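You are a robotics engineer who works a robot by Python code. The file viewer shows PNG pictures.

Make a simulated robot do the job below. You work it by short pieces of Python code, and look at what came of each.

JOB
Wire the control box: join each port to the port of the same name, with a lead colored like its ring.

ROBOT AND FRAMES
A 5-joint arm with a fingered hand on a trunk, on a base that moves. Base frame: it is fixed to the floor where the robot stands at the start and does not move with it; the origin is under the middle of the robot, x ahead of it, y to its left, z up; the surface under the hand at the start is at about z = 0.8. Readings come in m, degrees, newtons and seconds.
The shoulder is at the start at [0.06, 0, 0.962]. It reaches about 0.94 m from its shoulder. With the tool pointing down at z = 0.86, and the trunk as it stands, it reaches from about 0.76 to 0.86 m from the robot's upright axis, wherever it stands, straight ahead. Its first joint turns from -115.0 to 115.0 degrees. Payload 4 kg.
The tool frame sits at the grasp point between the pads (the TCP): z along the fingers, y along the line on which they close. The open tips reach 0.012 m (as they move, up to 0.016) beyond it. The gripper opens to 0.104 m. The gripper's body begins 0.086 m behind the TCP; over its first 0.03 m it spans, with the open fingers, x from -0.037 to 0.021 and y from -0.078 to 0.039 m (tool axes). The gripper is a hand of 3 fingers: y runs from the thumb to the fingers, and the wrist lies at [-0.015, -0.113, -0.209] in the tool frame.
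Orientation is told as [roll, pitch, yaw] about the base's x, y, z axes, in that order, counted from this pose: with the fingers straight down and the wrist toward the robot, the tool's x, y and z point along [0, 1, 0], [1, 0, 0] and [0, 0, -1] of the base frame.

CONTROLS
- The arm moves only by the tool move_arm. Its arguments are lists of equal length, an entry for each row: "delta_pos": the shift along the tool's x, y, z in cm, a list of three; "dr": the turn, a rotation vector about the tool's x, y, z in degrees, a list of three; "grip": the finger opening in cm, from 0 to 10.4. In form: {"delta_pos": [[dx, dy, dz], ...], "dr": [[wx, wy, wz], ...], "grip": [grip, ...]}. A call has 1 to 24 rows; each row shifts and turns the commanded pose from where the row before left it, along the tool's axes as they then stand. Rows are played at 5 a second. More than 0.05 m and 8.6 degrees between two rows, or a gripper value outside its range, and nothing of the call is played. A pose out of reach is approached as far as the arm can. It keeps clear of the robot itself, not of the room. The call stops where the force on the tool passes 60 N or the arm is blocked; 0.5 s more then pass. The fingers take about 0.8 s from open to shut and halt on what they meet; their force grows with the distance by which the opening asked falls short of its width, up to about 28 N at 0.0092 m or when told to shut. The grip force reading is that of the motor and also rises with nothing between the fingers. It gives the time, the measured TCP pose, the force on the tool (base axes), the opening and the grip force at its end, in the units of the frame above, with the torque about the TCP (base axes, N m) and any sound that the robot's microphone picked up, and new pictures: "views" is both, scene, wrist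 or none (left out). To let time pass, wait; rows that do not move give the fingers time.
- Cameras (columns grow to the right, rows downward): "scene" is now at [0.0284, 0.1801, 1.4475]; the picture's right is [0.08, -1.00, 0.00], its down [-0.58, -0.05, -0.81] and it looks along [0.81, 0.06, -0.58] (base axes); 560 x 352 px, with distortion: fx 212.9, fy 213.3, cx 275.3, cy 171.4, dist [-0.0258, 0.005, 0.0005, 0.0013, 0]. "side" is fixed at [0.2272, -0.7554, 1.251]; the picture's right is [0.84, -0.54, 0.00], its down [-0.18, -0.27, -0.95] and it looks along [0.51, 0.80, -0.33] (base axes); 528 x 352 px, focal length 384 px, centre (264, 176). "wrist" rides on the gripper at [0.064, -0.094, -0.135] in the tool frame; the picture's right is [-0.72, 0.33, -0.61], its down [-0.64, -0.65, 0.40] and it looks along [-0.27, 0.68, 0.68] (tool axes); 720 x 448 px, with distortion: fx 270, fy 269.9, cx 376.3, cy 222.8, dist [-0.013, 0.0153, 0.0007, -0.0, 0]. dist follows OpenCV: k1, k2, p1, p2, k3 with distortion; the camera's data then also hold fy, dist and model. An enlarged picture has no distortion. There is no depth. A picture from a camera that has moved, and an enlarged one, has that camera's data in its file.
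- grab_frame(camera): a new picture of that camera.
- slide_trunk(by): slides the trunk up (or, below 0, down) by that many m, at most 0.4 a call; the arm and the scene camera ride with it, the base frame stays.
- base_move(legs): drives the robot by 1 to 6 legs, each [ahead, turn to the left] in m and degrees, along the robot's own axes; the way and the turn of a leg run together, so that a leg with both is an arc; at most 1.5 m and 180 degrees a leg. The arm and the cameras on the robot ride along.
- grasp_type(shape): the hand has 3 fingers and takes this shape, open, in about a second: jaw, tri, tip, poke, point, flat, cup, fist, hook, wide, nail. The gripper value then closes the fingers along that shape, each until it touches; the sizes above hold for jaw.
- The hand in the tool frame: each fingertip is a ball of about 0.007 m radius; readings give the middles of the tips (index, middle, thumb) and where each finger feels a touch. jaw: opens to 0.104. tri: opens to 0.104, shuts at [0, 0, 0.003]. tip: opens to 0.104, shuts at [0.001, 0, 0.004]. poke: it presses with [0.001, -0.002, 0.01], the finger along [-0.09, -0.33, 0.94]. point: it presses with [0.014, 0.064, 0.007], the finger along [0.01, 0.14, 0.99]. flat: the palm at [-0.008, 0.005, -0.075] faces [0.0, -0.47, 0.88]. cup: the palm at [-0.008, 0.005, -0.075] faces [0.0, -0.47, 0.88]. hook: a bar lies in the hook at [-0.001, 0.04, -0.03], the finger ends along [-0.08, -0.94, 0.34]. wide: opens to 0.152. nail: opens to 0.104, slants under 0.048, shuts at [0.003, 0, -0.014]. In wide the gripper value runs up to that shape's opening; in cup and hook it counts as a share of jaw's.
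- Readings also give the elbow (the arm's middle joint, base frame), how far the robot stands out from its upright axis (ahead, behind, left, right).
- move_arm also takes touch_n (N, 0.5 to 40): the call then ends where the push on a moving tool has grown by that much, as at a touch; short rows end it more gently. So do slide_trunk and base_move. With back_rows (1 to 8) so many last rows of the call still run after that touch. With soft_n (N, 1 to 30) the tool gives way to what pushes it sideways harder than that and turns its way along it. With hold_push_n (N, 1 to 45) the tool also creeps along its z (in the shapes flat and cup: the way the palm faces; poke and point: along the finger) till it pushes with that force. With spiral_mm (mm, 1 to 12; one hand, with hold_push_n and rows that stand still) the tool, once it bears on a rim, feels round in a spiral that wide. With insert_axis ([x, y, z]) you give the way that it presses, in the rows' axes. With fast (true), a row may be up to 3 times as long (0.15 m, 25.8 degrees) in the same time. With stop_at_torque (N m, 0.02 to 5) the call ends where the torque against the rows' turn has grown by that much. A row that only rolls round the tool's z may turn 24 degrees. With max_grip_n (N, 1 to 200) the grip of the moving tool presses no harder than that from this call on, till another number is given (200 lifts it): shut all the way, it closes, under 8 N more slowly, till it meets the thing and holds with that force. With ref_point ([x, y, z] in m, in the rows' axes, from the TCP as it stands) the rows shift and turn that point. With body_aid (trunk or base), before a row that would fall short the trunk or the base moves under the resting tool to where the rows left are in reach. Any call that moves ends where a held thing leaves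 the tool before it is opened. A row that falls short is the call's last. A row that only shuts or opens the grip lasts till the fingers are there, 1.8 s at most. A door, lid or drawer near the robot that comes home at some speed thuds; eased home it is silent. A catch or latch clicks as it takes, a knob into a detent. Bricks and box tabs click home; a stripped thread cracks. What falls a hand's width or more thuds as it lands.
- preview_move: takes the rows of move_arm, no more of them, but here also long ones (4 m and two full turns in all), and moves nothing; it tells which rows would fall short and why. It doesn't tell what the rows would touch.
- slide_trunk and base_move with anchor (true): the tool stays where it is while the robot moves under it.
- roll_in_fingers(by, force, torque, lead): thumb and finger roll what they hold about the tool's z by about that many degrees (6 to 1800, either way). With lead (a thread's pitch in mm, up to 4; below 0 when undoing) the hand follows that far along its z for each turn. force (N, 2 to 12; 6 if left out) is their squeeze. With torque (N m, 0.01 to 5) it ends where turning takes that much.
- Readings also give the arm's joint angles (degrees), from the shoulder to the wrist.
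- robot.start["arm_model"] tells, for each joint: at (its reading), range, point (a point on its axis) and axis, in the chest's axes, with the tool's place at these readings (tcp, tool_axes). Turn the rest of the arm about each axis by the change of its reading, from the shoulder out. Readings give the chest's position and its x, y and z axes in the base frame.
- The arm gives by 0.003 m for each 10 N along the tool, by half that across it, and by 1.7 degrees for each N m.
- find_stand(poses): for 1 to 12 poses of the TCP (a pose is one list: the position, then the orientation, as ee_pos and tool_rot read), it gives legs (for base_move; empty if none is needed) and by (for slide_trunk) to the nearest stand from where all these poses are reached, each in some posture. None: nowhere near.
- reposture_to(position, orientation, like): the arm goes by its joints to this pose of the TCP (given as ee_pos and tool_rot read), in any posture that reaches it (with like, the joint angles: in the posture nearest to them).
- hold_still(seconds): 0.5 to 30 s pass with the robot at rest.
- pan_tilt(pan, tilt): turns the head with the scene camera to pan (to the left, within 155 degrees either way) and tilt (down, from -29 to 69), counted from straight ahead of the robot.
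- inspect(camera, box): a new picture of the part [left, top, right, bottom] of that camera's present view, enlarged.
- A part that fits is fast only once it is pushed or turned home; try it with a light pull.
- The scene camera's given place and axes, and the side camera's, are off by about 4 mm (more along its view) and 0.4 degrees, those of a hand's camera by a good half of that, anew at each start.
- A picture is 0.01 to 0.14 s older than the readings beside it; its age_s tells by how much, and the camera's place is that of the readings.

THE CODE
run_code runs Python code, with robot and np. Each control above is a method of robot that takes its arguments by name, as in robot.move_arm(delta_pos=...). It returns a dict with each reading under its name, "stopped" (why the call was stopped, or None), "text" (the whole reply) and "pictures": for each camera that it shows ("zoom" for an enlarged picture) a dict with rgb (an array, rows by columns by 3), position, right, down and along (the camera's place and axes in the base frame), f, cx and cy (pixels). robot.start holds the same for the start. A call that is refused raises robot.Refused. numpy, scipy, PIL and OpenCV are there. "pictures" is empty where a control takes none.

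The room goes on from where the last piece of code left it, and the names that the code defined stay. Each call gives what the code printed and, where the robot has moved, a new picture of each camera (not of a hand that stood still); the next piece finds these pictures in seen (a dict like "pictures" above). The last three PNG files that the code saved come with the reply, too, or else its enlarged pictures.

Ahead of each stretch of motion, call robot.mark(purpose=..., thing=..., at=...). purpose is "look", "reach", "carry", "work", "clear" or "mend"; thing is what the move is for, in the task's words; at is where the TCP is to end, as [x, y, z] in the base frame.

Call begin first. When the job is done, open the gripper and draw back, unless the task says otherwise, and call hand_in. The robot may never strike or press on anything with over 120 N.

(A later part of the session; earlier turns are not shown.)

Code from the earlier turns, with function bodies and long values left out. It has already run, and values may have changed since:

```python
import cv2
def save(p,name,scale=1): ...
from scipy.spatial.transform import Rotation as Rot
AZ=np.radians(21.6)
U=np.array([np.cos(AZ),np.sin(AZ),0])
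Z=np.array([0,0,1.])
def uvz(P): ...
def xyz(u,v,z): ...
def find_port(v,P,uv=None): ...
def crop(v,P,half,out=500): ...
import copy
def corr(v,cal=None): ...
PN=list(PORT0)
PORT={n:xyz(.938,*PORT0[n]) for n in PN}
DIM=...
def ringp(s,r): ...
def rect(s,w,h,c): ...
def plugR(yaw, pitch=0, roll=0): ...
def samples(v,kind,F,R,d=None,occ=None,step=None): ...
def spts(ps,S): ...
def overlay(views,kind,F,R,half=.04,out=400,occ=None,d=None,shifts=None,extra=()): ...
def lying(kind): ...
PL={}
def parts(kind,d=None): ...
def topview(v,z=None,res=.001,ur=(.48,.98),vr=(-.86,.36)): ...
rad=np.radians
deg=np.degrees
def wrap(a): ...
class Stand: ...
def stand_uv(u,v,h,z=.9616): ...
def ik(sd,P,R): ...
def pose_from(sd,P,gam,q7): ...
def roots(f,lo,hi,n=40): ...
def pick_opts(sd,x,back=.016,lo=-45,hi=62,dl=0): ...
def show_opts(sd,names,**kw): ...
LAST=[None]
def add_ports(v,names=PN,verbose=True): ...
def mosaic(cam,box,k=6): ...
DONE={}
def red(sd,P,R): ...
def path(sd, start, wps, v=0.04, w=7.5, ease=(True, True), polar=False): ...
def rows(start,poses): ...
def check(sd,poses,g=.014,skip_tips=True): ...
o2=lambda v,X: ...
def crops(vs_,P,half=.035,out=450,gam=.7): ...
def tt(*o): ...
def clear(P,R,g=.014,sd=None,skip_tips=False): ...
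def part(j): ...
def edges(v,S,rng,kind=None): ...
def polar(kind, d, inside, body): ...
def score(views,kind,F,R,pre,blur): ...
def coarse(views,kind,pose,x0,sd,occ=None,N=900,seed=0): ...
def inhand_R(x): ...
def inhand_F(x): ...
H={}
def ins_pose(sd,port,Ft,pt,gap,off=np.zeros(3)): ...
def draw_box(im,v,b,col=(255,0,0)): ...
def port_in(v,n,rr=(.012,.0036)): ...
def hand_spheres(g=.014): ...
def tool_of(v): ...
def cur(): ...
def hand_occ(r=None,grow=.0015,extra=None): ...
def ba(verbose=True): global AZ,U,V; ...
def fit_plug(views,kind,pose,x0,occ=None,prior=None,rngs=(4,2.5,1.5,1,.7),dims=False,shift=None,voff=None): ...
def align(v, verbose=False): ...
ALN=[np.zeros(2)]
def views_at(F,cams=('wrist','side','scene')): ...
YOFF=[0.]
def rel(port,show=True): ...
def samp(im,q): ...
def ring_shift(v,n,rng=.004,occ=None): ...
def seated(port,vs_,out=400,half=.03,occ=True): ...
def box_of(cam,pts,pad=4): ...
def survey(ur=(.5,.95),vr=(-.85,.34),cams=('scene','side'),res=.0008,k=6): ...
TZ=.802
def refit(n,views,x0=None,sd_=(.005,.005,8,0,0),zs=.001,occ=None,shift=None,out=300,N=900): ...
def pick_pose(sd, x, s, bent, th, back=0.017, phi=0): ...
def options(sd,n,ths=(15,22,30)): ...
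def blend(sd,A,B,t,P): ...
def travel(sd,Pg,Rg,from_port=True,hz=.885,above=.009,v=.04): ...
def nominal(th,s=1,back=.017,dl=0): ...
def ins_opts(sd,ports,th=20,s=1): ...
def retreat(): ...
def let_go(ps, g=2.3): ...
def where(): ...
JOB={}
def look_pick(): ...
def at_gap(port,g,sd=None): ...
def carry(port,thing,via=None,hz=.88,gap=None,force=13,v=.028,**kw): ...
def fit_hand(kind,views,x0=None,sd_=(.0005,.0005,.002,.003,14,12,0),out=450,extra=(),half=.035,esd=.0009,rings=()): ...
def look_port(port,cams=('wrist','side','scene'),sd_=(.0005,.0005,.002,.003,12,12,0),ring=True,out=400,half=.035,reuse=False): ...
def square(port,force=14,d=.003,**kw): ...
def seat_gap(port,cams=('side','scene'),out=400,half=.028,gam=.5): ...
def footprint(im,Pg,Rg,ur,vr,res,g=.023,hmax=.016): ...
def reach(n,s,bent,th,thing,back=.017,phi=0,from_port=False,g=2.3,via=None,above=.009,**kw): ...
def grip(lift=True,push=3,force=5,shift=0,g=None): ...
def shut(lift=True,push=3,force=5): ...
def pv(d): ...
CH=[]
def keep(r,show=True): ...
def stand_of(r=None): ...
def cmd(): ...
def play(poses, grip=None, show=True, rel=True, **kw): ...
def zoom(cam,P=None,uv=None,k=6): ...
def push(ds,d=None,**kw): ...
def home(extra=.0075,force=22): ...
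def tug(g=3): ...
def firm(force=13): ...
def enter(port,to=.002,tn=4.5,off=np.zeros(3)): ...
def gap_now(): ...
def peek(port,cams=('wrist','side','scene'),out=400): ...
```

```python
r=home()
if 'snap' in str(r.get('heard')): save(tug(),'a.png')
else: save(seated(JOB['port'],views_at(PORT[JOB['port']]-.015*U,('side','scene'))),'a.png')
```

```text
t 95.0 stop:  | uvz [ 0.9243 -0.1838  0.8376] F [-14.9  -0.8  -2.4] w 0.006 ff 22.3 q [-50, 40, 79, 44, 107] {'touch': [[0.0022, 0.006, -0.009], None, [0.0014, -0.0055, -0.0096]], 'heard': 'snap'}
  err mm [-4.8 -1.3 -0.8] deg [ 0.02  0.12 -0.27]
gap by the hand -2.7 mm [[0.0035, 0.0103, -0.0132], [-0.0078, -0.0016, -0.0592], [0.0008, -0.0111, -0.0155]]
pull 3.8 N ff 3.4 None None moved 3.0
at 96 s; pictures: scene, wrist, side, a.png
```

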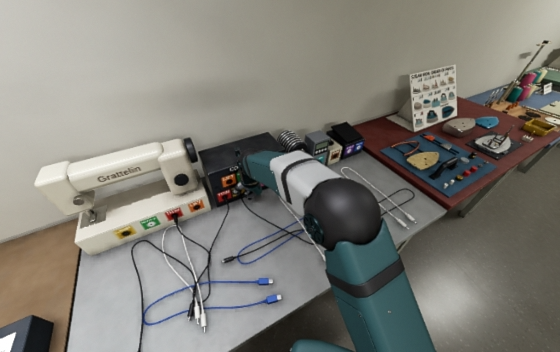

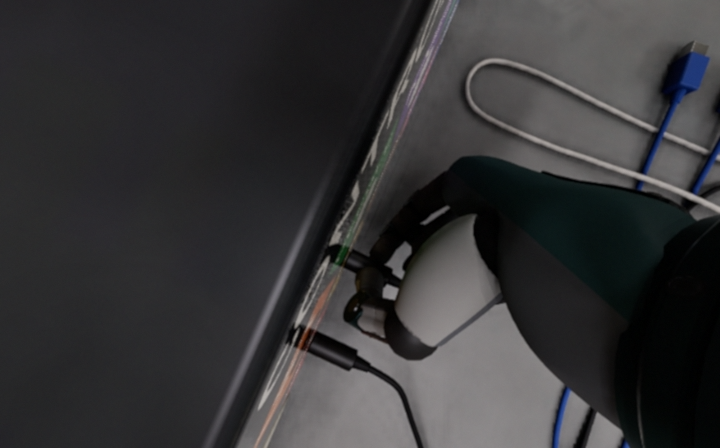

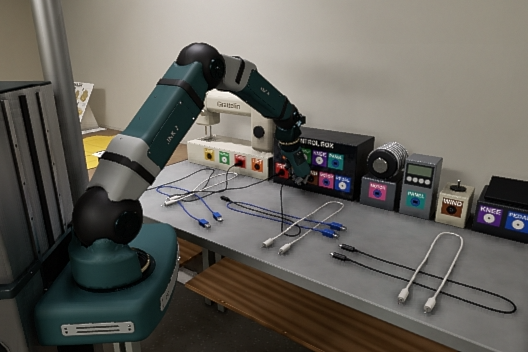

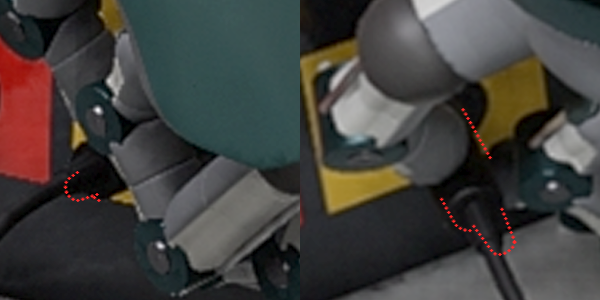

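```python
def plan_pick(n,mode,x0=None,sd_=(.006,.006,12,.001,3),cams=('scene','side'),span=.09,g=.023,N=1500):
    x=PL[n] if x0 is None else np.array(x0,float); c=xyz(x[0],x[1],TZ+.006)-.014*plugR(x[2])[:,0]; cu=uvz(c)
    ur,vr=(cu[0]-span,cu[0]+span),(cu[1]-span,cu[1]+span)
    vs=[corr(mosaic(cam,box_of(cam,[xyz(u,v,TZ) for u in ur for v in vr],1))) for cam in cams]; JOB['pv']=vs
    im=refit(n,vs,x,sd_=sd_,zs=.001,N=N,out=250); sd=stand_of(); options(sd,n); res=2*span/500
    t=topview(vs[0],TZ+.004,res,ur,vr); o=pick_pose(sd,PL[n],*mode) if mode else None
    if o: t=footprint(t,o[0],o[1],ur,vr,res,g)
    t=cv2.resize(t,(500,500)); return np.hstack([t,np.vstack([im[:,:250],im[:,-250:]])])
print(ALN); ALN[0]=np.zeros(2)
save(plan_pick('k3b',(1,1,22,.017,2)),'a.png')
```

```text
[array([0.0011, 0.0004])]
k3b [ 0.7223 -0.0604 82.7624  0.8041  0.6697] [('scene', 167, 0.39), ('side', 127, 0.87)] moved [ 7.4 -2.2]
k3b s+1 bent+1 [th15 dl2 mg15 r0.35] [th22 dl-6 mg13 r0.34] [th30 dl-14 mg10 r0.32]
at 96 s; pictures: a.png
```

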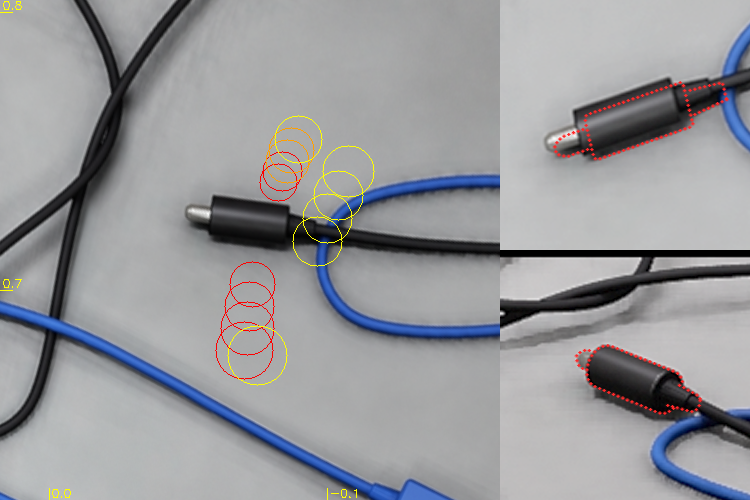

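```python
def refit(n,views,x0=None,sd_=(.005,.005,8,0,0),zs=.001,occ=None,shift=None,out=300,N=900):
    kind=n[0]; x0=(PL[n] if x0 is None else np.array(x0,float)).copy(); old=x0.copy(); sd_=np.array(sd_,float); sd_[3]=0; x0[3]=TZ if zs<.002 else x0[3]
    x0=coarse(views[:1],kind,lying(kind),x0,sd_,occ=occ,N=N); pr=lambda x:[(x[3]-TZ)/zs,x[4]/4]
    x0,_=fit_plug(views[:1],kind,lying(kind),x0,prior=lambda x:[(x[3]-x0[3])/.0002,x[4]/4],rngs=(1.5,1,.7),occ=occ); x,q=x0,_
    if len(views)>1:
        shift=[.0008 if v.name=='scene' else .0004 for v in views]
        x,q=fit_plug(views,kind,lying(kind),x0,prior=pr,rngs=(2,1.5,1,.7),occ=occ,shift=shift)
    print(n,x[:5].round(4),q,'moved',((x[:2]-old[:2])*1e3).round(1)); PL[n]=x[:5]
    return overlay(views,kind,*lying(kind)(x),out=out,half=.035,occ=occ,shifts=x[5:] if len(x)>5 else None)
refit('k3b',JOB['pv'],[.726,-.0585,83,TZ,0],sd_=(.003,.003,5,0,2))
save(reach('k3b',1,1,24,'second black lead, other plug (for LAMP)',back=.017,phi=2.5,from_port=True),'a.png')
```

```text
k3b [ 0.7256 -0.0576 83.2877  0.8024  1.0267] [('scene', 167, 0.77), ('side', 127, 0.87)] moved [-0.4  0.9]
rows 16 min margin 14 min r 0.34 clear (0.0102, 'cLAMP', 'middle3') at row 0 end q [-64.  16. 133. -10.  38.]
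t 100.3 stop:  | uvz [ 0.7248 -0.0707  0.8017] F [-0.5  1.1  0.5] w 0.023 ff 0.1 q [-64, 16, 133, -10, 38] {}
  err mm [-0.2  0.3 -1.6] deg [-0.03  0.08 -0.06]
k3b [ 0.7276 -0.0581 82.1735  0.8021 -1.2078] [('wrist', 152, 0.76)] moved [ 2.  -0.5]
to go mm [ 1.8 -0.8 -7.4] dl -9 turn 0.1
at 100 s; pictures: scene, wrist, side, a.png
```

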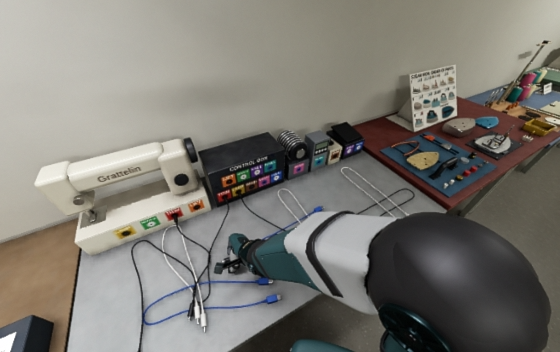

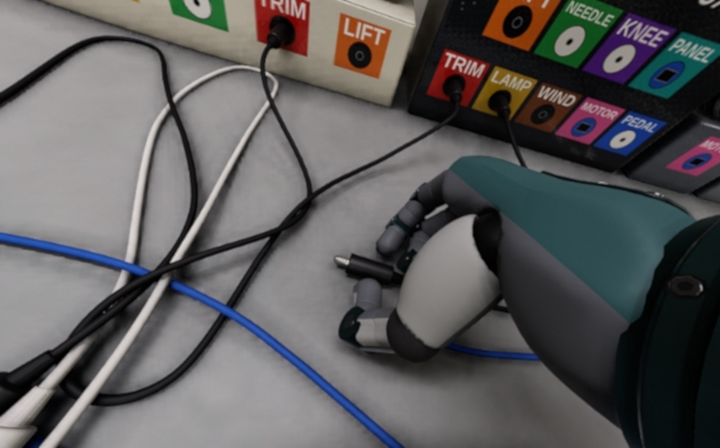

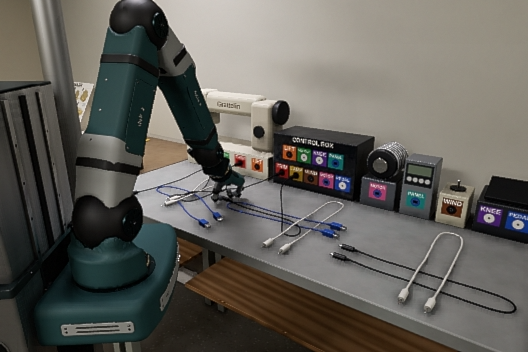

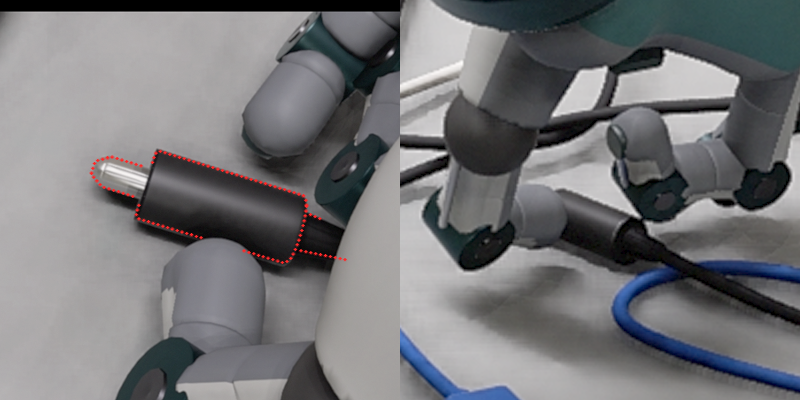

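```python
im=grip(push=5)
assert LAST[0]['gripper_width']>.004
im2=carry('dLAMP','second black lead to the machine LAMP port',via=[xyz(.75,.0,.89),xyz(.80,.13,.895)],gap=.025,v=.024)
save(np.hstack([im,im2]),'a.png')
```

```text
down: stopped in row 7: th tips z [0.808  0.8114] off [-0.3 -0.7  0.7] [[-0.0033, 0.0218, -0.0077], None, None]
t 104.0 stop:  | uvz [ 0.7261 -0.0722  0.7933] F [0.1 0.9 4.5] w 0.0084 ff 4.6 q [-63, 18, 133, -12, 38] {'touch': [[0.0009, 0.0075, -0.012], None, [0.0044, -0.0083, -0.014]]}
lift: w 0.0077 ff 3.1 None [[0.0028, 0.0105, -0.0125], [-0.0093, -0.0034, -0.0544], [0.0018, -0.0126, -0.0153]]
in hand: off [0.3 0.3] back 17.7 th 22.5 dl -8.7 roll -0.0 [('wrist', 134, 0.87)] e [-0.  0.  0.]
seated: margin 6 (0.008, 'sewbed', 'thumb4')
rows 20 min margin 14 min r 0.34 clear (0.0229, 'table', 'index6') at row 19 end q [-83.  59.  45.  61. 144.]
t 109.5 stop:  | uvz [0.8975 0.2009 0.8351] F [-0.5  0.   0.4] w 0.0053 ff 6.1 q [-83, 59, 45, 61, 144] {'touch': [[0.0028, 0.0056, -0.0127], None, [0.0035, -0.0082, -0.013]]}
ring off by mm [-1.   0.3] quality 1.00; in hand: off [ 0.2 -0.8] back 17.8 th 29.3 dl 0.0 roll -0.0 [('wrist', 130, 0.72), ('scene', 21, 0.19)] e [-0.7 -0.5 -0.5]
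tip-port uvz mm [-16.   1.  -6.] face gap 25.3 yaw -0.7 pitch -11.1
at 109 s; pictures: scene, wrist, side, a.png
```

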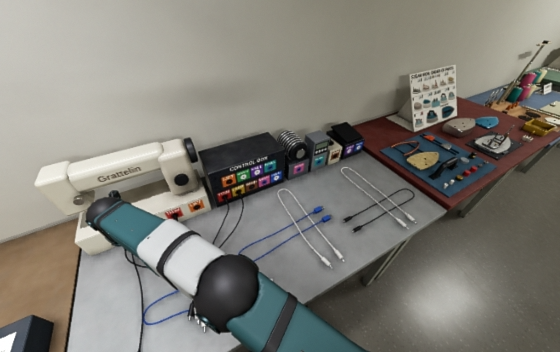

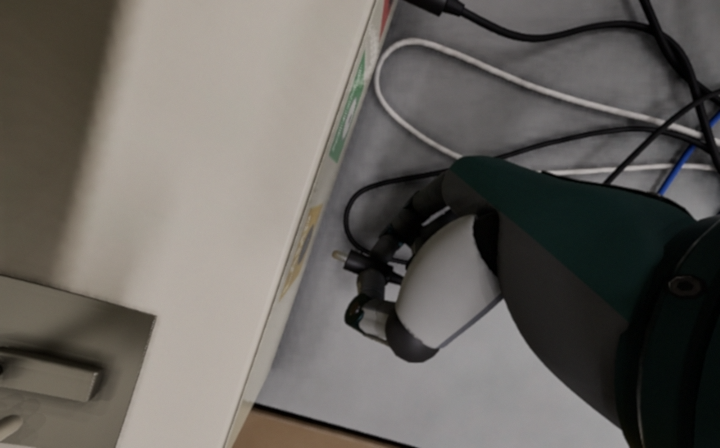

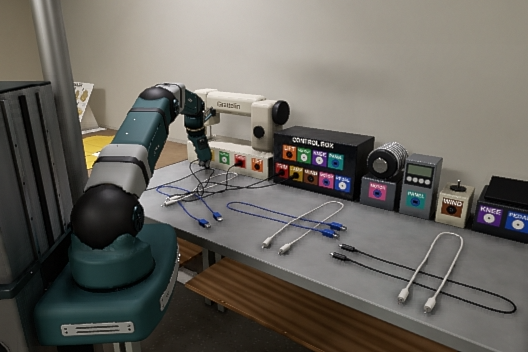

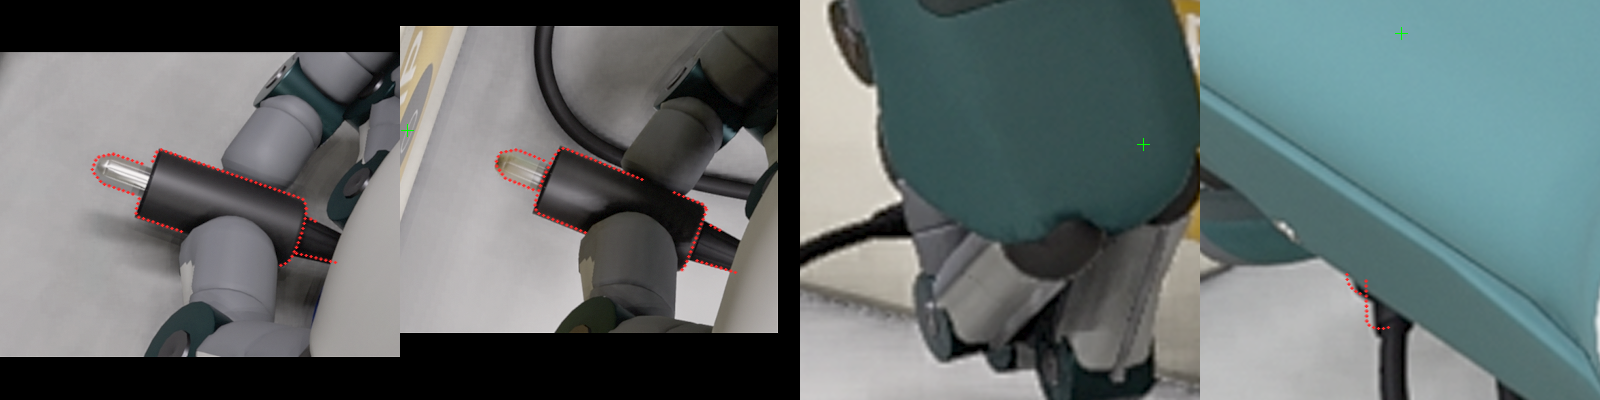

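```python
P,R=cur(); F=P+R@H['F']; vw=corr(zoom('wrist',F-.01*U,k=6)); vs=JOB['views'][1]; vc=JOB['views'][2]
oc=hand_occ(grow=.0005)
def dots(v,cen,half,out,hyp,gam=.5):
    c=crop(v,cen,half*v.f/((cen-v.c)@v.R[:,2]),out); im=np.clip((c.rgb/255.)**gam*255,0,255).astype(np.uint8)
    for (F_,B_),col in zip(hyp,((255,40,40),(0,255,255),(255,255,0))):
        S,mm=samples(c,H['kind'],F_,B_,step=9)
        for x in S[:,4:6]: cv2.circle(im,tuple(np.round(x*8).astype(int)),8,col,-1,cv2.LINE_AA,3)
    return im
hyp=[]
for th,dl in ((29.3,0),(22.5,-8.7)):
    x=H['x'].copy(); x[4:6]=th,dl; hyp.append((P+R@inhand_F(x),R@inhand_R(x)))
save(np.hstack([dots(vw,F-.012*U,.026,700,[]),dots(vs,F-.03*U,.025,700,hyp)[:,:450],dots(vc,F-.03*U,.025,700,hyp)[:,150:550]]),'a.png'); print(robot.grab_frame(camera='wrist').get('time'))
```

```text
None
at 109 s; pictures: a.png
```

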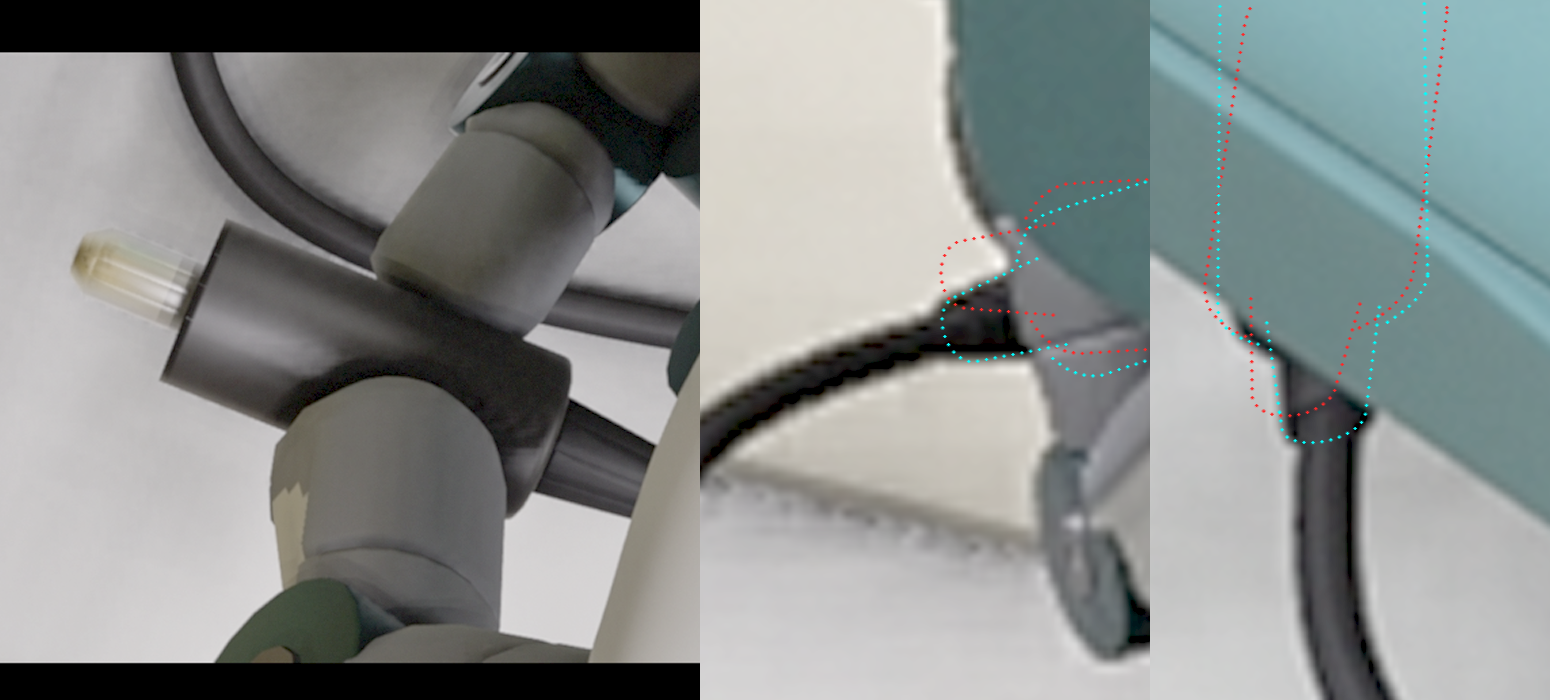

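```python
def parts(kind,d=None):
    d=DIM[kind] if d is None else d; R,L,r,l=d[:4]; e=.00035
    boot=np.vstack([ringp(-L,.0034),ringp(-L-.0105,.0024)])
    if kind=='b':
        H_,h=d[4:]; e=.0006
        return [np.vstack([rect(0,R-e,H_-e,.0005),rect(-e,R,H_,.0011),rect(-L+e,R,H_,.0011),rect(-L,R-e,H_-e,.0005)]),np.vstack([rect(0,r,h,.0005),rect(l-.003,r,h,.0005),rect(l,r-.0027,h-.0027,.0003)]),boot]
    return [np.vstack([ringp(0,R-e),ringp(-e,R),ringp(-L+e,R),ringp(-L,R-e)]),np.vstack([ringp(0,r),ringp(l-r*.75,r),ringp(l,r*.3)]),boot]
def arm_occ():
    i=ik(stand_of(),*cur()); t=np.linspace(0,1,14)[:,None]; C=np.vstack([i['W']*(1-t)+i['E']*t,i['E']*(1-t)+stand_of().S*t]); return C,np.r_[np.linspace(.038,.052,14),np.full(14,.052)]
def occluder():
    a,b=hand_occ(grow=.0005),hand_occ(grow=-.002); C,rr=arm_occ()
    def occ(v,X):
        if v.name=='wrist': return a(v,X)
        d=X-v.c; L=np.linalg.norm(d,axis=1); d=d/L[:,None]; t=np.clip((C-v.c)@d.T,0,L[None,:])
        return b(v,X)|(np.linalg.norm(v.c+t[...,None]*d[None]-C[:,None],axis=2)<rr[:,None]).any(0)
    return occ
def fit_hand(kind,views,x0=None,sd_=(.0005,.0005,.002,.003,14,12,0),out=450,extra=(),half=.035,esd=.0007,rings=(),tsd=None):
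    r=LAST[0]; P,R=cur(); ft=np.array(r['fingertips']); mid=(ft[0]+ft[2])/2+[0,.0005+YOFF[0],0]; oc=occluder()
    x0=np.array(H['x'] if x0 is None else x0,float); x0[:3]=mid if x0[2]==0 else x0[:3]; old=x0.copy(); tsd=tsd or max(3,sd_[4]*.6)
    pose=lambda x:(P+R@inhand_F(x),R@inhand_R(x))
    def prior(x):
        B=inhand_R(x); d=(x[:3]-mid)@B
        rr=[(v.proj(PORT[n]-x[7:10])-uv)/v.f*np.linalg.norm(PORT[n]-v.c)/.00025 for v,n,uv in rings]
        return np.r_[d[0]/1e-4,d[1]/.0006,d[2]/.003,x[6]/(8 if kind=='b' else .01),(x[5]+3*np.sign(np.cos(rad(x[4]))))/8,(x[4]-old[4])/tsd,x[7:10]/esd,np.ravel(rr)]
    x0=coarse(views[:1],kind,pose,x0,sd_,occ=oc,N=1000)
    x0,_=fit_plug(views[:1],kind,pose,np.r_[x0,0,0,0],occ=oc,prior=prior,rngs=(1.5,1,.6))
    vo=lambda x,v: 0 if v.name=='wrist' else x[7:10]
    if len(views)>1:
        # slide and tilt along the hand camera's line of sight, judged by the other cameras
        F,B=pose(x0); ray=(F-.014*B[:,0]-views[0].c); ray/=np.linalg.norm(ray); rt=R.T@ray; Bt=inhand_R(x0); best=(-1e9,x0)
        pre=[]
        for v in views[1:]:
            S,mm=samples(v,kind,F,B,None,oc,step=.9*v.f/np.linalg.norm(F-v.c)*1e-3); pre.append((spts(parts(kind),S),S[:,6:8],S[:,0]!=1))
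        for dd in np.arange(-.003,.0031,.0005):
            for tt_ in np.arange(-12,12.1,1.5):
                p=Bt[:,0]+rt*np.tan(rad(tt_)); p/=np.linalg.norm(p); y=x0.copy(); y[:3]+=rt*dd; y[4]=deg(np.arctan2(p[2],p[0]))%360 if old[4]>90 else deg(np.arctan2(p[2],p[0])); y[5]=deg(np.arcsin(p[1]))
                F_,B_=pose(y); s=score(views[1:],kind,F_+y[7:10],B_,pre,.6)/6-.5*(dd/.0013)**2-.5*(tt_/6)**2-.5*((y[4]-old[4])/tsd)**2
                if s>best[0]: best=(s,y)
        x0=best[1]
    sh=[1e-6 if v.name=='wrist' else .0002 if v.name=='side' else .0005 for v in views]
    x,q=fit_plug(views,kind,pose,x0,occ=oc,prior=prior,rngs=(1.2,1,.7,.5),shift=sh,voff=vo)
    H['x']=x[:7]; H['F']=inhand_F(x); H['B']=inhand_R(x); H['kind']=kind; H['e']=x[7:10]; F,B=pose(x)
    print('in hand: off',((x[:3]-mid)@H['B']*1e3).round(1)[1:],'back %.1f th %.1f dl %.1f roll %.1f'%(x[3]*1e3,*x[4:7]),q,'e',(uvz(H['e'])*1e3).round(1))
    return np.hstack([overlay([v],kind,F+vo(x,v),B,out=out,occ=oc,extra=[Q-(H['e'] if v.name=='wrist' else 0) for Q in extra],half=half,shifts=x[10+2*i:12+2*i]) for i,v in enumerate(views)])
H['x'][4:6]=22.5,-8.7
save(look_port('dLAMP',reuse=True,sd_=(.0005,.0005,.001,.001,4,4,0)),'a.png')
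```

```text
ring off by mm [-1.   0.3] quality 1.00; in hand: off [ 0.2 -0.9] back 17.7 th 21.5 dl -5.8 roll -0.0 [('wrist', 117, 0.7), ('side', 15, 0.67)] e [-0.7 -0.4 -0.4]
tip-port uvz mm [-15.5   0.2  -1.6] face gap 24.9 yaw -2.8 pitch -1.7
at 109 s; pictures: a.png
```

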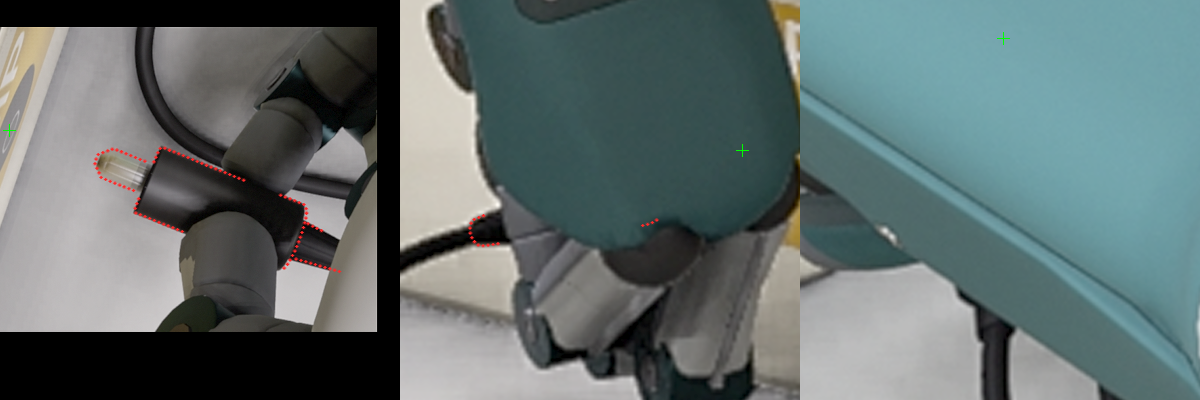

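```python
sd=stand_of(); o=at_gap('dLAMP',-.0075); print(ik(sd,*o)['mg'],clear(*at_gap('dLAMP',-.002),.008,sd,True))
r=enter('dLAMP')
save(peek('dLAMP'),'a.png')
```

```text
4.888501260875366 (0.0075, 'sewbed', 'thumb4')
t 112.1 stop: stopped in row 10: the force on the tool changed by as much as was ask | uvz [0.9171 0.2    0.8362] F [-0.4 -0.4  0. ] w 0.0064 ff 12.7 q [-82, 63, 38, 63, 140] {'touch': [[0.0047, 0.0036, -0.0106], None, [0.0042, -0.0084, -0.0114]]}
gap by the hand 5.2 mm [[0.0053, 0.0089, -0.0135], [-0.0091, -0.0015, -0.0588], [0.002, -0.0139, -0.0142]]
at 112 s; pictures: scene, wrist, side, a.png
```

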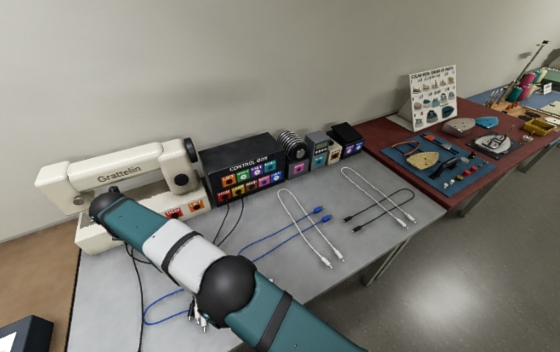

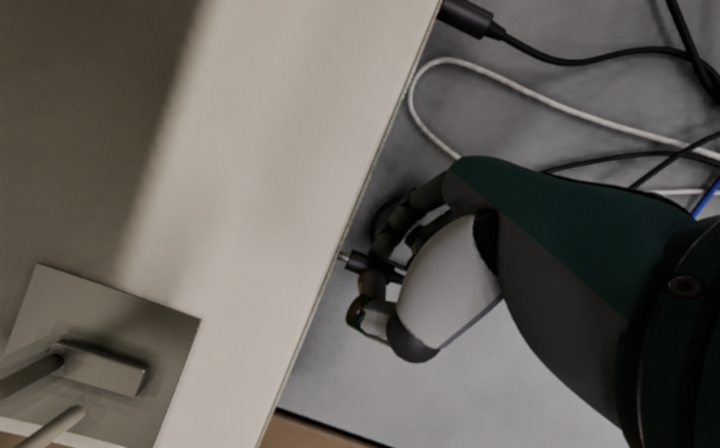

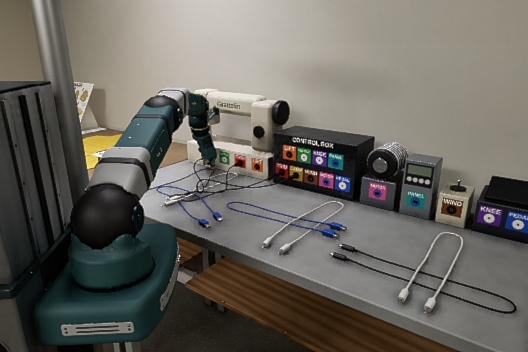

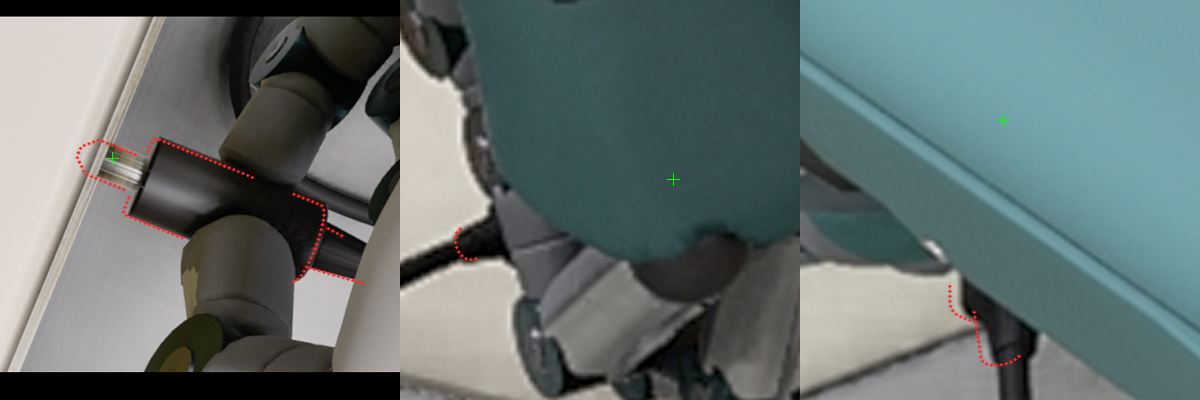

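```python
def align(v,verbose=False):
    if v.name!='scene': return v
    ds=[]
    for n in PN:
        c=v.proj(PORT[n]); m=v.f*.016/np.linalg.norm(PORT[n]-v.c)
        if n in DONE or n==JOB.get('port') or not(m<c[0]<v.rgb.shape[1]-m and m<c[1]<v.rgb.shape[0]-m): continue
        try: uv,sc,fr,me=find_port(v,PORT[n])
        except Exception: continue
        if .94<sc<1.04 and fr>.92 and me<.16 and np.linalg.norm(uv-c)<m/6: ds.append(uv-c)
    w=copy.copy(v)
    if ds: d=np.median(ds,0); w.cx+=d[0]; w.cy+=d[1]
    return w
def finish():
    r=home()
    if 'snap' in str(r.get('heard')): return tug()
    print('NO SNAP'); return seated(JOB['port'],views_at(PORT[JOB['port']]-.015*U,('side','scene')),out=300)
save(finish(),'a.png')
SV,ims=survey((.5,.95),(-.85,-.05),res=.0009); save(np.hstack(ims),'b.png')
```

```text
t 113.9 stop:  | uvz [0.9274 0.1999 0.8368] F [-16.7  -2.2  -1.3] w 0.0058 ff 22.2 q [-82, 68, 28, 68, 140] {'touch': [[0.0023, 0.0049, -0.0104], None, [0.0034, -0.0073, -0.011]], 'heard': 'snap'}
  err mm [-2.5  0.8  0.6] deg [-0.08 -0.   -0.09]
gap by the hand -5.1 mm [[0.0035, 0.0089, -0.0129], [-0.0091, -0.0015, -0.0588], [0.0005, -0.0122, -0.0162]]
pull 3.2 N ff 3.5 None None moved 3.7
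at 115 s; pictures: scene, wrist, side, a.png, b.png
```

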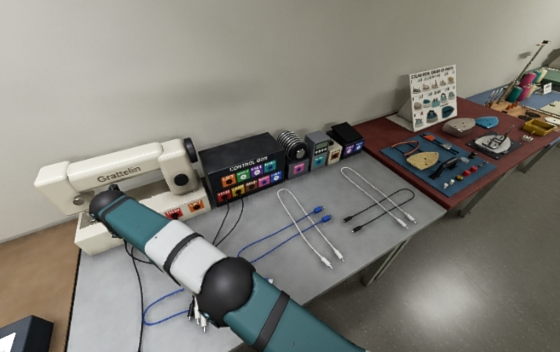

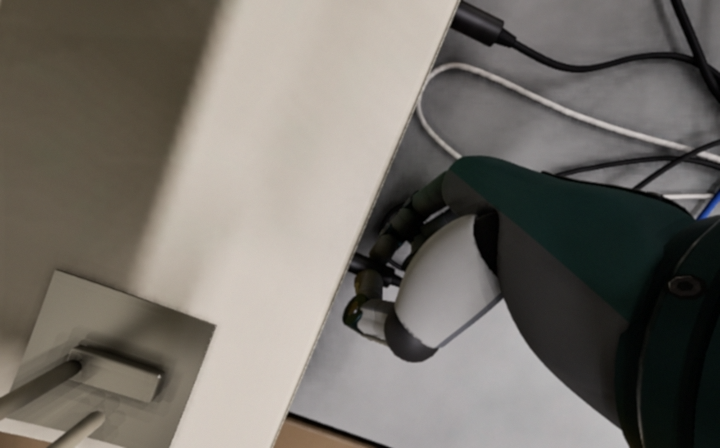

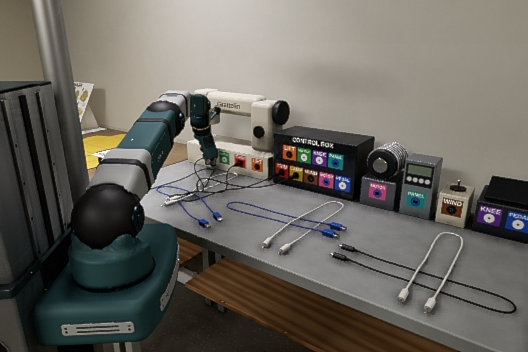

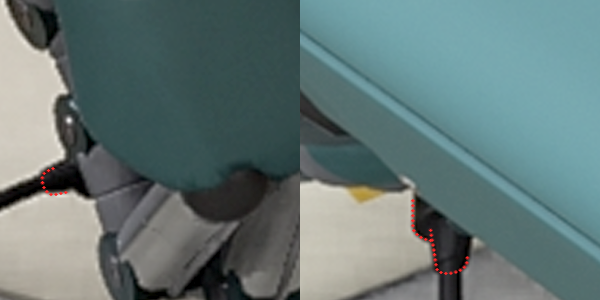

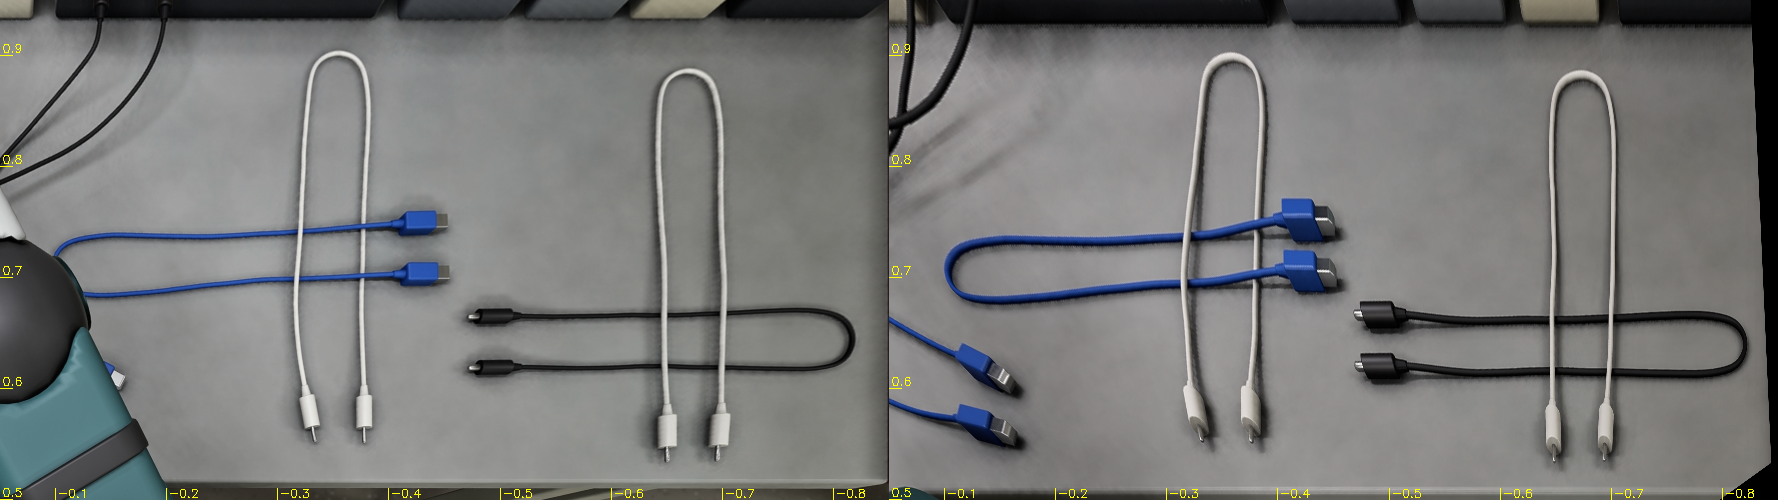

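```python
sd=stand_of(); hx=np.array([np.cos(rad(sd.hd)),np.sin(rad(sd.hd)),0]); hy=np.cross(Z,hx); O=np.r_[sd.xy,0]
v=corr(mosaic('side',[0,170,200,352],3)); im=np.clip((v.rgb/255.)**.6*255,0,255).astype(np.uint8)
def poly(im,pts,col):
    q=np.round(v.proj(np.array([O+x*hx+y*hy+z*Z for x,y,z in pts]))).astype(np.int32); cv2.polylines(im,[q],True,col,1)
for z,col in ((.84,(255,0,0)),(.78,(0,255,0)),(.72,(255,255,0))): poly(im,[(-.05,-.12,z),(.17,-.12,z),(.17,.2,z),(-.05,.2,z)],col)
save(im,'a.png')
```

```text
at 115 s; pictures: a.png
```

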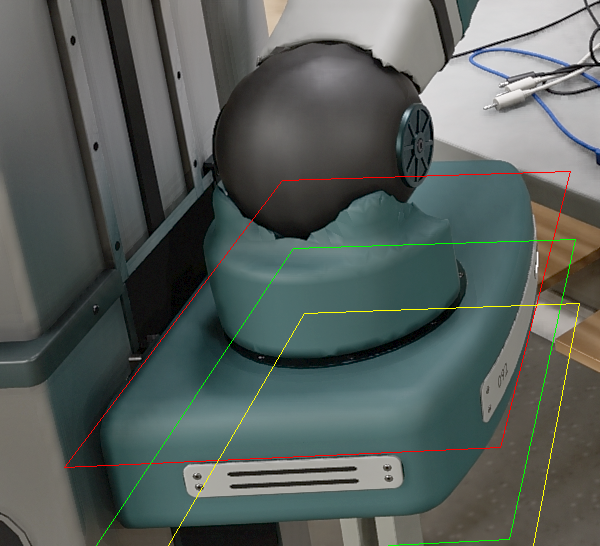

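```python
def self_clear(sd,P,R,g=.014):
    Hs=hand_spheres(g); i=ik(sd,P,R); t=np.linspace(0,.8,7)[:,None]
    C=np.vstack([P+Hs[:,:3]@R.T,i['W']*(1-t)+i['E']*t]); r=np.r_[Hs[:,3],np.linspace(.05,.06,7)]
    hx=np.array([np.cos(rad(sd.hd)),np.sin(rad(sd.hd)),0]); q=(C-np.r_[sd.xy,sd.z])@np.array([hx,np.cross(Z,hx),Z]).T
    d=[]
    for b in ((-.05,.17,-.115,.2,-.165,-.1),(-.02,.14,-.08,.08,-.1,.05),(-.28,-.04,-.15,.15,-1,.5),(-.08,0,.14,.22,-.1,.6)):
        b=np.array(b).reshape(3,2); d.append((np.linalg.norm(np.maximum(0,np.maximum(b[:,0]-q,q-b[:,1])),axis=1)-r).min())
    return min(d)
def check(sd,poses,g=.014,skip_tips=True):
    I=[ik(sd,*p) for p in poses]; C=[clear(*p,g,sd,skip_tips) for p in poses]; j=int(np.argmin([c[0] for c in C])); sc=min(self_clear(sd,*p) for p in poses)
    print('rows',len(poses),'margin %.0f'%min(i['mg'] for i in I),'clear',C[j],'at row',j,'body %.3f'%sc,'end q',I[-1]['q'].round(0))
    return min(i['mg'] for i in I),min(C[j][0],sc-.01)
def options(sd,n,ths=(16,24)):
    for s in (1,-1):
        for b in (1,-1):
            o=[(th,pick_pose(sd,PL[n],s,b,th)) for th in ths]
            if any(p is not None and abs(p[2])<30 for th,p in o): print(n,'s%+d bent%+d'%(s,b),' '.join('[th%d dl%.0f mg%.0f body%.2f]'%(th,p[2],ik(sd,*p[:2])['mg'],self_clear(sd,*p[:2])) for th,p in o if p is not None))
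ims=[]
for n,x0 in (('w3a',[.549,-.649,181,TZ,0]),('w3b',[.55,-.697,178,TZ,0]),('w2a',[.566,-.331,186,TZ,0]),('w2b',[.567,-.377,181,TZ,0]),('k4a',[.62,-.48,91,TZ,0]),('k4b',[.666,-.48,91,TZ,0])):
    ims.append(refit(n,SV,x0,sd_=(.004,.004,6,0,2),out=160))
for a,ns,ports in (((.342,-.328,-54,1.08),('w3a','w3b','k4a','k4b'),(('dPEDAL',1),('cPEDAL',1))),((.30,-.57,-50,1.08),('k4a','k4b','w2a'),(('dWIND',1),('cWIND',1),('dKNEE',-1))),((.27,-.57,-50,1.2),('k4a','k4b','w2a'),(('dWIND',1),('cWIND',1),('dKNEE',-1)))):
    s2=stand_uv(*a); print(a,uvz(s2.S))
    for n in ns: options(s2,n)
    for p_,s_ in ports: ins_opts(s2,[p_],20,s_)
save(np.hstack(ims),'a.png')
```

```text
w3a [  0.5476  -0.6488 181.6619   0.8018  -2.4162] [('scene', 161, 0.76), ('side', 150, 0.57)] moved [-1.4  0.2]
w3b [  0.5486  -0.6945 176.6488   0.8018  -1.7521] [('scene', 157, 0.73), ('side', 155, 0.52)] moved [-1.4  2.5]
w2a [  0.5653  -0.3296 190.0693   0.8024   0.1192] [('scene', 179, 0.82), ('side', 134, 0.66)] moved [-0.7  1.4]
w2b [  0.5649  -0.3761 179.8076   0.8025   0.4543] [('scene', 172, 0.73), ('side', 143, 0.66)] moved [-2.1  0.9]
k4a [ 0.6186 -0.479  90.2083  0.8023 -0.5619] [('scene', 125, 0.79), ('side', 173, 0.88)] moved [-1.4  1. ]
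k4b [ 0.6646 -0.4785 89.9365  0.8023 -0.7608] [('scene', 120, 0.78), ('side', 173, 0.91)] moved [-1.4  1.5]
(0.342, -0.328, -54, 1.08) [ 0.3773 -0.3765  1.08  ]
w3a s+1 bent-1 [th16 dl18 mg17 body0.19] [th24 dl10 mg28 body0.19]
w3b s+1 bent-1 [th16 dl18 mg17 body0.20] [th24 dl10 mg28 body0.21]
k4a s-1 bent-1 [th16 dl-6 mg17 body0.11] [th24 dl1 mg26 body0.12]
k4b s-1 bent-1 [th16 dl-2 mg17 body0.13] [th24 dl6 mg28 body0.14]
  dPEDAL s+1 mg74 D0.605 q[-13, 56, 72, 31, 60] roll25 (0.0101, 'pedal', 'index4')
  cPEDAL s+1 mg37 D0.459 q[-54, 37, 110, 18, 103] roll39 (0.01, 'cbox', 'index4')
(0.3, -0.57, -50, 1.08) [ 0.3386 -0.616   1.08  ]
k4a s+1 bent+1 [th16 dl-2 mg-13 body-0.05] [th24 dl-11 mg-14 body-0.06]
k4b s+1 bent+1 [th16 dl-4 mg-6 body-0.05] [th24 dl-13 mg-8 body-0.06]
w2a s-1 bent-1 [th16 dl-29 mg11 body0.03] [th24 dl-22 mg12 body0.04]
  dWIND s+1 mg46 D0.501 q[-44, 41, 101, 22, 96] roll37 (0.0103, 'wind', 'index4')
  cWIND s+1 mg30 D0.589 q[-82, 54, 77, 30, 136] roll49 (0.01, 'cbox', 'index4')
  dKNEE s-1 mg56 D0.539 q[-41, 45, 91, 28, -112] roll41 (-0.0033, 'pedal', 'middle6')
(0.27, -0.57, -50, 1.2) [ 0.3086 -0.616   1.2   ]
k4a s+1 bent+1 [th16 dl-4 mg4 body-0.05] [th24 dl-13 mg4 body-0.05]
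k4b s+1 bent+1 [th16 dl-6 mg10 body-0.02] [th24 dl-14 mg9 body-0.03]
w2a s-1 bent-1 [th16 dl-33 mg15 body0.08] [th24 dl-25 mg16 body0.09]
  dWIND s+1 mg59 D0.550 q[-44, 60, 88, 16, 96] roll37 (0.0103, 'wind', 'index4')
  cWIND s+1 mg31 D0.633 q[-81, 72, 62, 27, 135] roll48 (0.01, 'cbox', 'index4')
  dKNEE s-1 mg61 D0.585 q[-42, 63, 79, 22, -111] roll41 (-0.0033, 'pedal', 'middle6')
at 115 s; pictures: a.png
```

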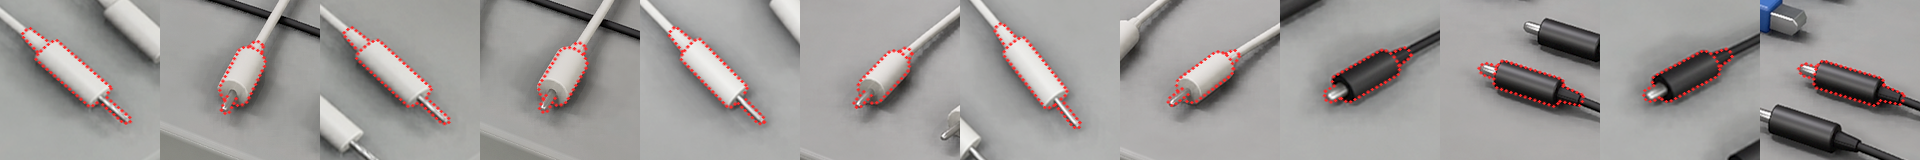

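```python
def carried(sd_from,sd_to,P,R):
    # the pose that a tool pose at one stand becomes at another, with the joints unchanged
    Q=Rot.from_euler('z',sd_to.hd-sd_from.hd,degrees=True).as_matrix()
    return np.r_[sd_to.xy,sd_to.z]+Q@(P-np.r_[sd_from.xy,sd_from.z]),Q@R
def legs_check(sd,P,R,legs,dz=0):
    s=Stand(sd.xy,sd.hd,sd.z+dz); worst=(9,); leg=9; mast=9; plate=9; tr=[]
    for d,a in legs:
        for i in range(10):
            h=s.hd+a/20; s=Stand(s.xy+d/10*np.array([np.cos(rad(h)),np.sin(rad(h))]),s.hd+a/10,s.z); p=carried(sd,s,P,R); worst=min(worst,clear(*p,.02,s))
            hx=np.array([np.cos(rad(s.hd)),np.sin(rad(s.hd)),0]); hy=np.cross(Z,hx); O=np.r_[s.xy,0]
            body=uvz(np.array([O+.286*(np.cos(t)*hx+np.sin(t)*hy) for t in np.linspace(0,6.28,48)]+[O+x*hx+y*hy for x in(-.09,0,.09) for y in(-.326,.326)]))
            for lv in ((.285,.41),(-.91,-.785)): leg=min(leg,np.hypot(np.maximum(0,np.maximum(.545-body[:,0],body[:,0]-.585)),np.maximum(0,np.maximum(lv[0]-body[:,1],body[:,1]-lv[1]))).min(),np.hypot(.545-uvz(O)[0],np.clip(uvz(O)[1],*lv)-uvz(O)[1])-.286)
            mast=min(mast,.512-max((O+x*hx+y*hy)@U for x in(-.27,-.04) for y in(-.15,.15)))
            plate=min(plate,max(s.z-.165-.83,.512-max((O+x*hx+y*hy)@U for x,y in((.17,0),(.15,.2),(.15,-.115),(-.08,.22)))))
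        tr.append(uvz(p[0]).round(2).tolist())
    print('end axis',uvz(np.r_[s.xy,0])[:2].round(3),'heading %.0f'%wrap(s.hd-deg(AZ)),'hand',tr,'clear',worst,'leg %.3f mast %.3f plate %.3f'%(leg,mast,plate))
    return s,min(worst[0],leg,mast,plate)
def drive(legs,dz=0,**kw):
    s,c=legs_check(stand_of(),*cur(),legs,dz); assert c>.012 or kw.get('anchor')
    if dz>0: keep(robot.slide_trunk(by=dz),False)
    r=robot.base_move(legs=legs,**kw); CH.clear(); keep(r)
    if dz<0: keep(robot.slide_trunk(by=dz),False)
    return where()
def joint_path(sd,A,B,n=3,lift=0.):
    # waypoints that swing about the shoulder instead of cutting across
    a,b=red(sd,*A),red(sd,*B); w=[]
    pa,pb=[np.array([np.hypot(*(x[:2]-sd.S[:2])),wrap(deg(np.arctan2(*(x[:2]-sd.S[:2])[::-1]))-sd.hd),x[2]]) for x in(a,b)]
    for t in np.linspace(0,1,n+2)[1:-1]:
        r_,az,z=pa*(1-t)+pb*t; P=np.r_[sd.S[:2]+r_*np.array([np.cos(rad(az+sd.hd)),np.sin(rad(az+sd.hd))]),z+lift*np.sin(np.pi*t)]
        w.append((P,pose_from(sd,P,*(a*(1-t)+b*t)[3:])))
    return w
sd=stand_of(); legs=[[0,-39],[-.21,0]]; s2,_=legs_check(sd,*cur(),legs,.12); options(s2,'w2a')
Pg,Rg,dl=pick_pose(s2,PL['w2a'],1,-1,24,.017,2); B=carried(s2,sd,Pg+.21*Z,Rg); print(uvz(B[0]),ik(sd,*B)['mg'])
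B=(B[0],pose_from(sd,B[0],-20,-130))
w=retreat(); ps=path(sd,cur(),w+joint_path(sd,w[-1],B,2,.05)+[B],w=8.2); check(sd,ps,.024); legs_check(sd,*B,legs,.12)
save(np.zeros((2,2,3),np.uint8),'a.png')
```

```text
end axis [0.221 0.043] heading -90 hand [[1.0, -0.32, 0.96], [1.0, -0.11, 0.96]] clear (-0.02, 'sewarm', 'thumb9') leg 0.118 mast 0.139 plate 0.087
w2a s+1 bent-1 [th16 dl22 mg17 body0.18] [th24 dl15 mg23 body0.17]
[ 0.7339 -0.2304  0.8843] 5.425340432295911
rows 34 margin 22 clear (0.0085, 'dLAMP', 'middle3') at row 0 body 0.102 end q [ -53.   31.   85.   84. -130.]
end axis [0.221 0.043] heading -90 hand [[0.58, -0.54, 1.0], [0.58, -0.33, 1.0]] clear (0.1804, 'cbox', 'thumb3') leg 0.118 mast 0.139 plate 0.087
at 115 s; pictures: none, as the robot has not moved
```

```python
legs=[[.065,0],[0,-39],[-.275,0]]; s2,_=legs_check(sd,*B,legs,.12); options(s2,'w2a',(24,27))
robot.mark(purpose='clear',thing='plug in the machine LAMP port',at=B[0].round(3).tolist())
r=let_go(ps)
Pg,Rg,dl=pick_pose(s2,PL['w2a'],1,-1,26,.017,2)
robot.mark(purpose='reach',thing='middle white lead, top plug (for KNEE)',at=Pg.round(3).tolist())
sd=drive(legs,.12); options(sd,'w2a',(24,27))
vs=views_at(PORT['dLAMP'],('scene',))+views_at(PORT['cLAMP'],('scene',))
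SV,ims=survey((.5,.95),(-.45,.3),cams=('scene',),res=.0007); save(ims[0],'a.png')
```

```text
end axis [0.262 0.058] heading -90 hand [[0.78, -0.28, 1.0], [0.62, -0.59, 1.0], [0.62, -0.31, 1.0]] clear (0.136, 'cbox', 'thumb3') leg 0.077 mast 0.098 plate 0.087
w2a s+1 bent-1 [th24 dl10 mg26 body0.18] [th27 dl7 mg24 body0.18]
t 123.5 stop:  | uvz [ 0.7345 -0.2304  0.8849] F [0.1 0.9 0.1] w 0.0233 ff 0.1 q [-53, 31, 85, 84, -130] {}
end axis [0.262 0.058] heading -90 hand [[0.78, -0.28, 1.0], [0.62, -0.59, 1.0], [0.62, -0.31, 1.0]] clear (0.1356, 'cbox', 'thumb3') leg 0.076 mast 0.098 plate 0.087
t 130.2 stop:  | uvz [ 0.6183 -0.3189  1.0042] F [ 0.1  0.4 -0.2] w 0.0233 ff 0.1 q [-53, 31, 85, 84, -130] {}
axis [0.263 0.055] heading -90.1 shoulder [ 0.263 -0.005  1.08 ] out [0.447, 0.286, 0.495, 0.326]
w2a s+1 bent-1 [th24 dl10 mg27 body0.18] [th27 dl7 mg25 body0.18]
at 130 s; pictures: scene, wrist, side, a.png
```

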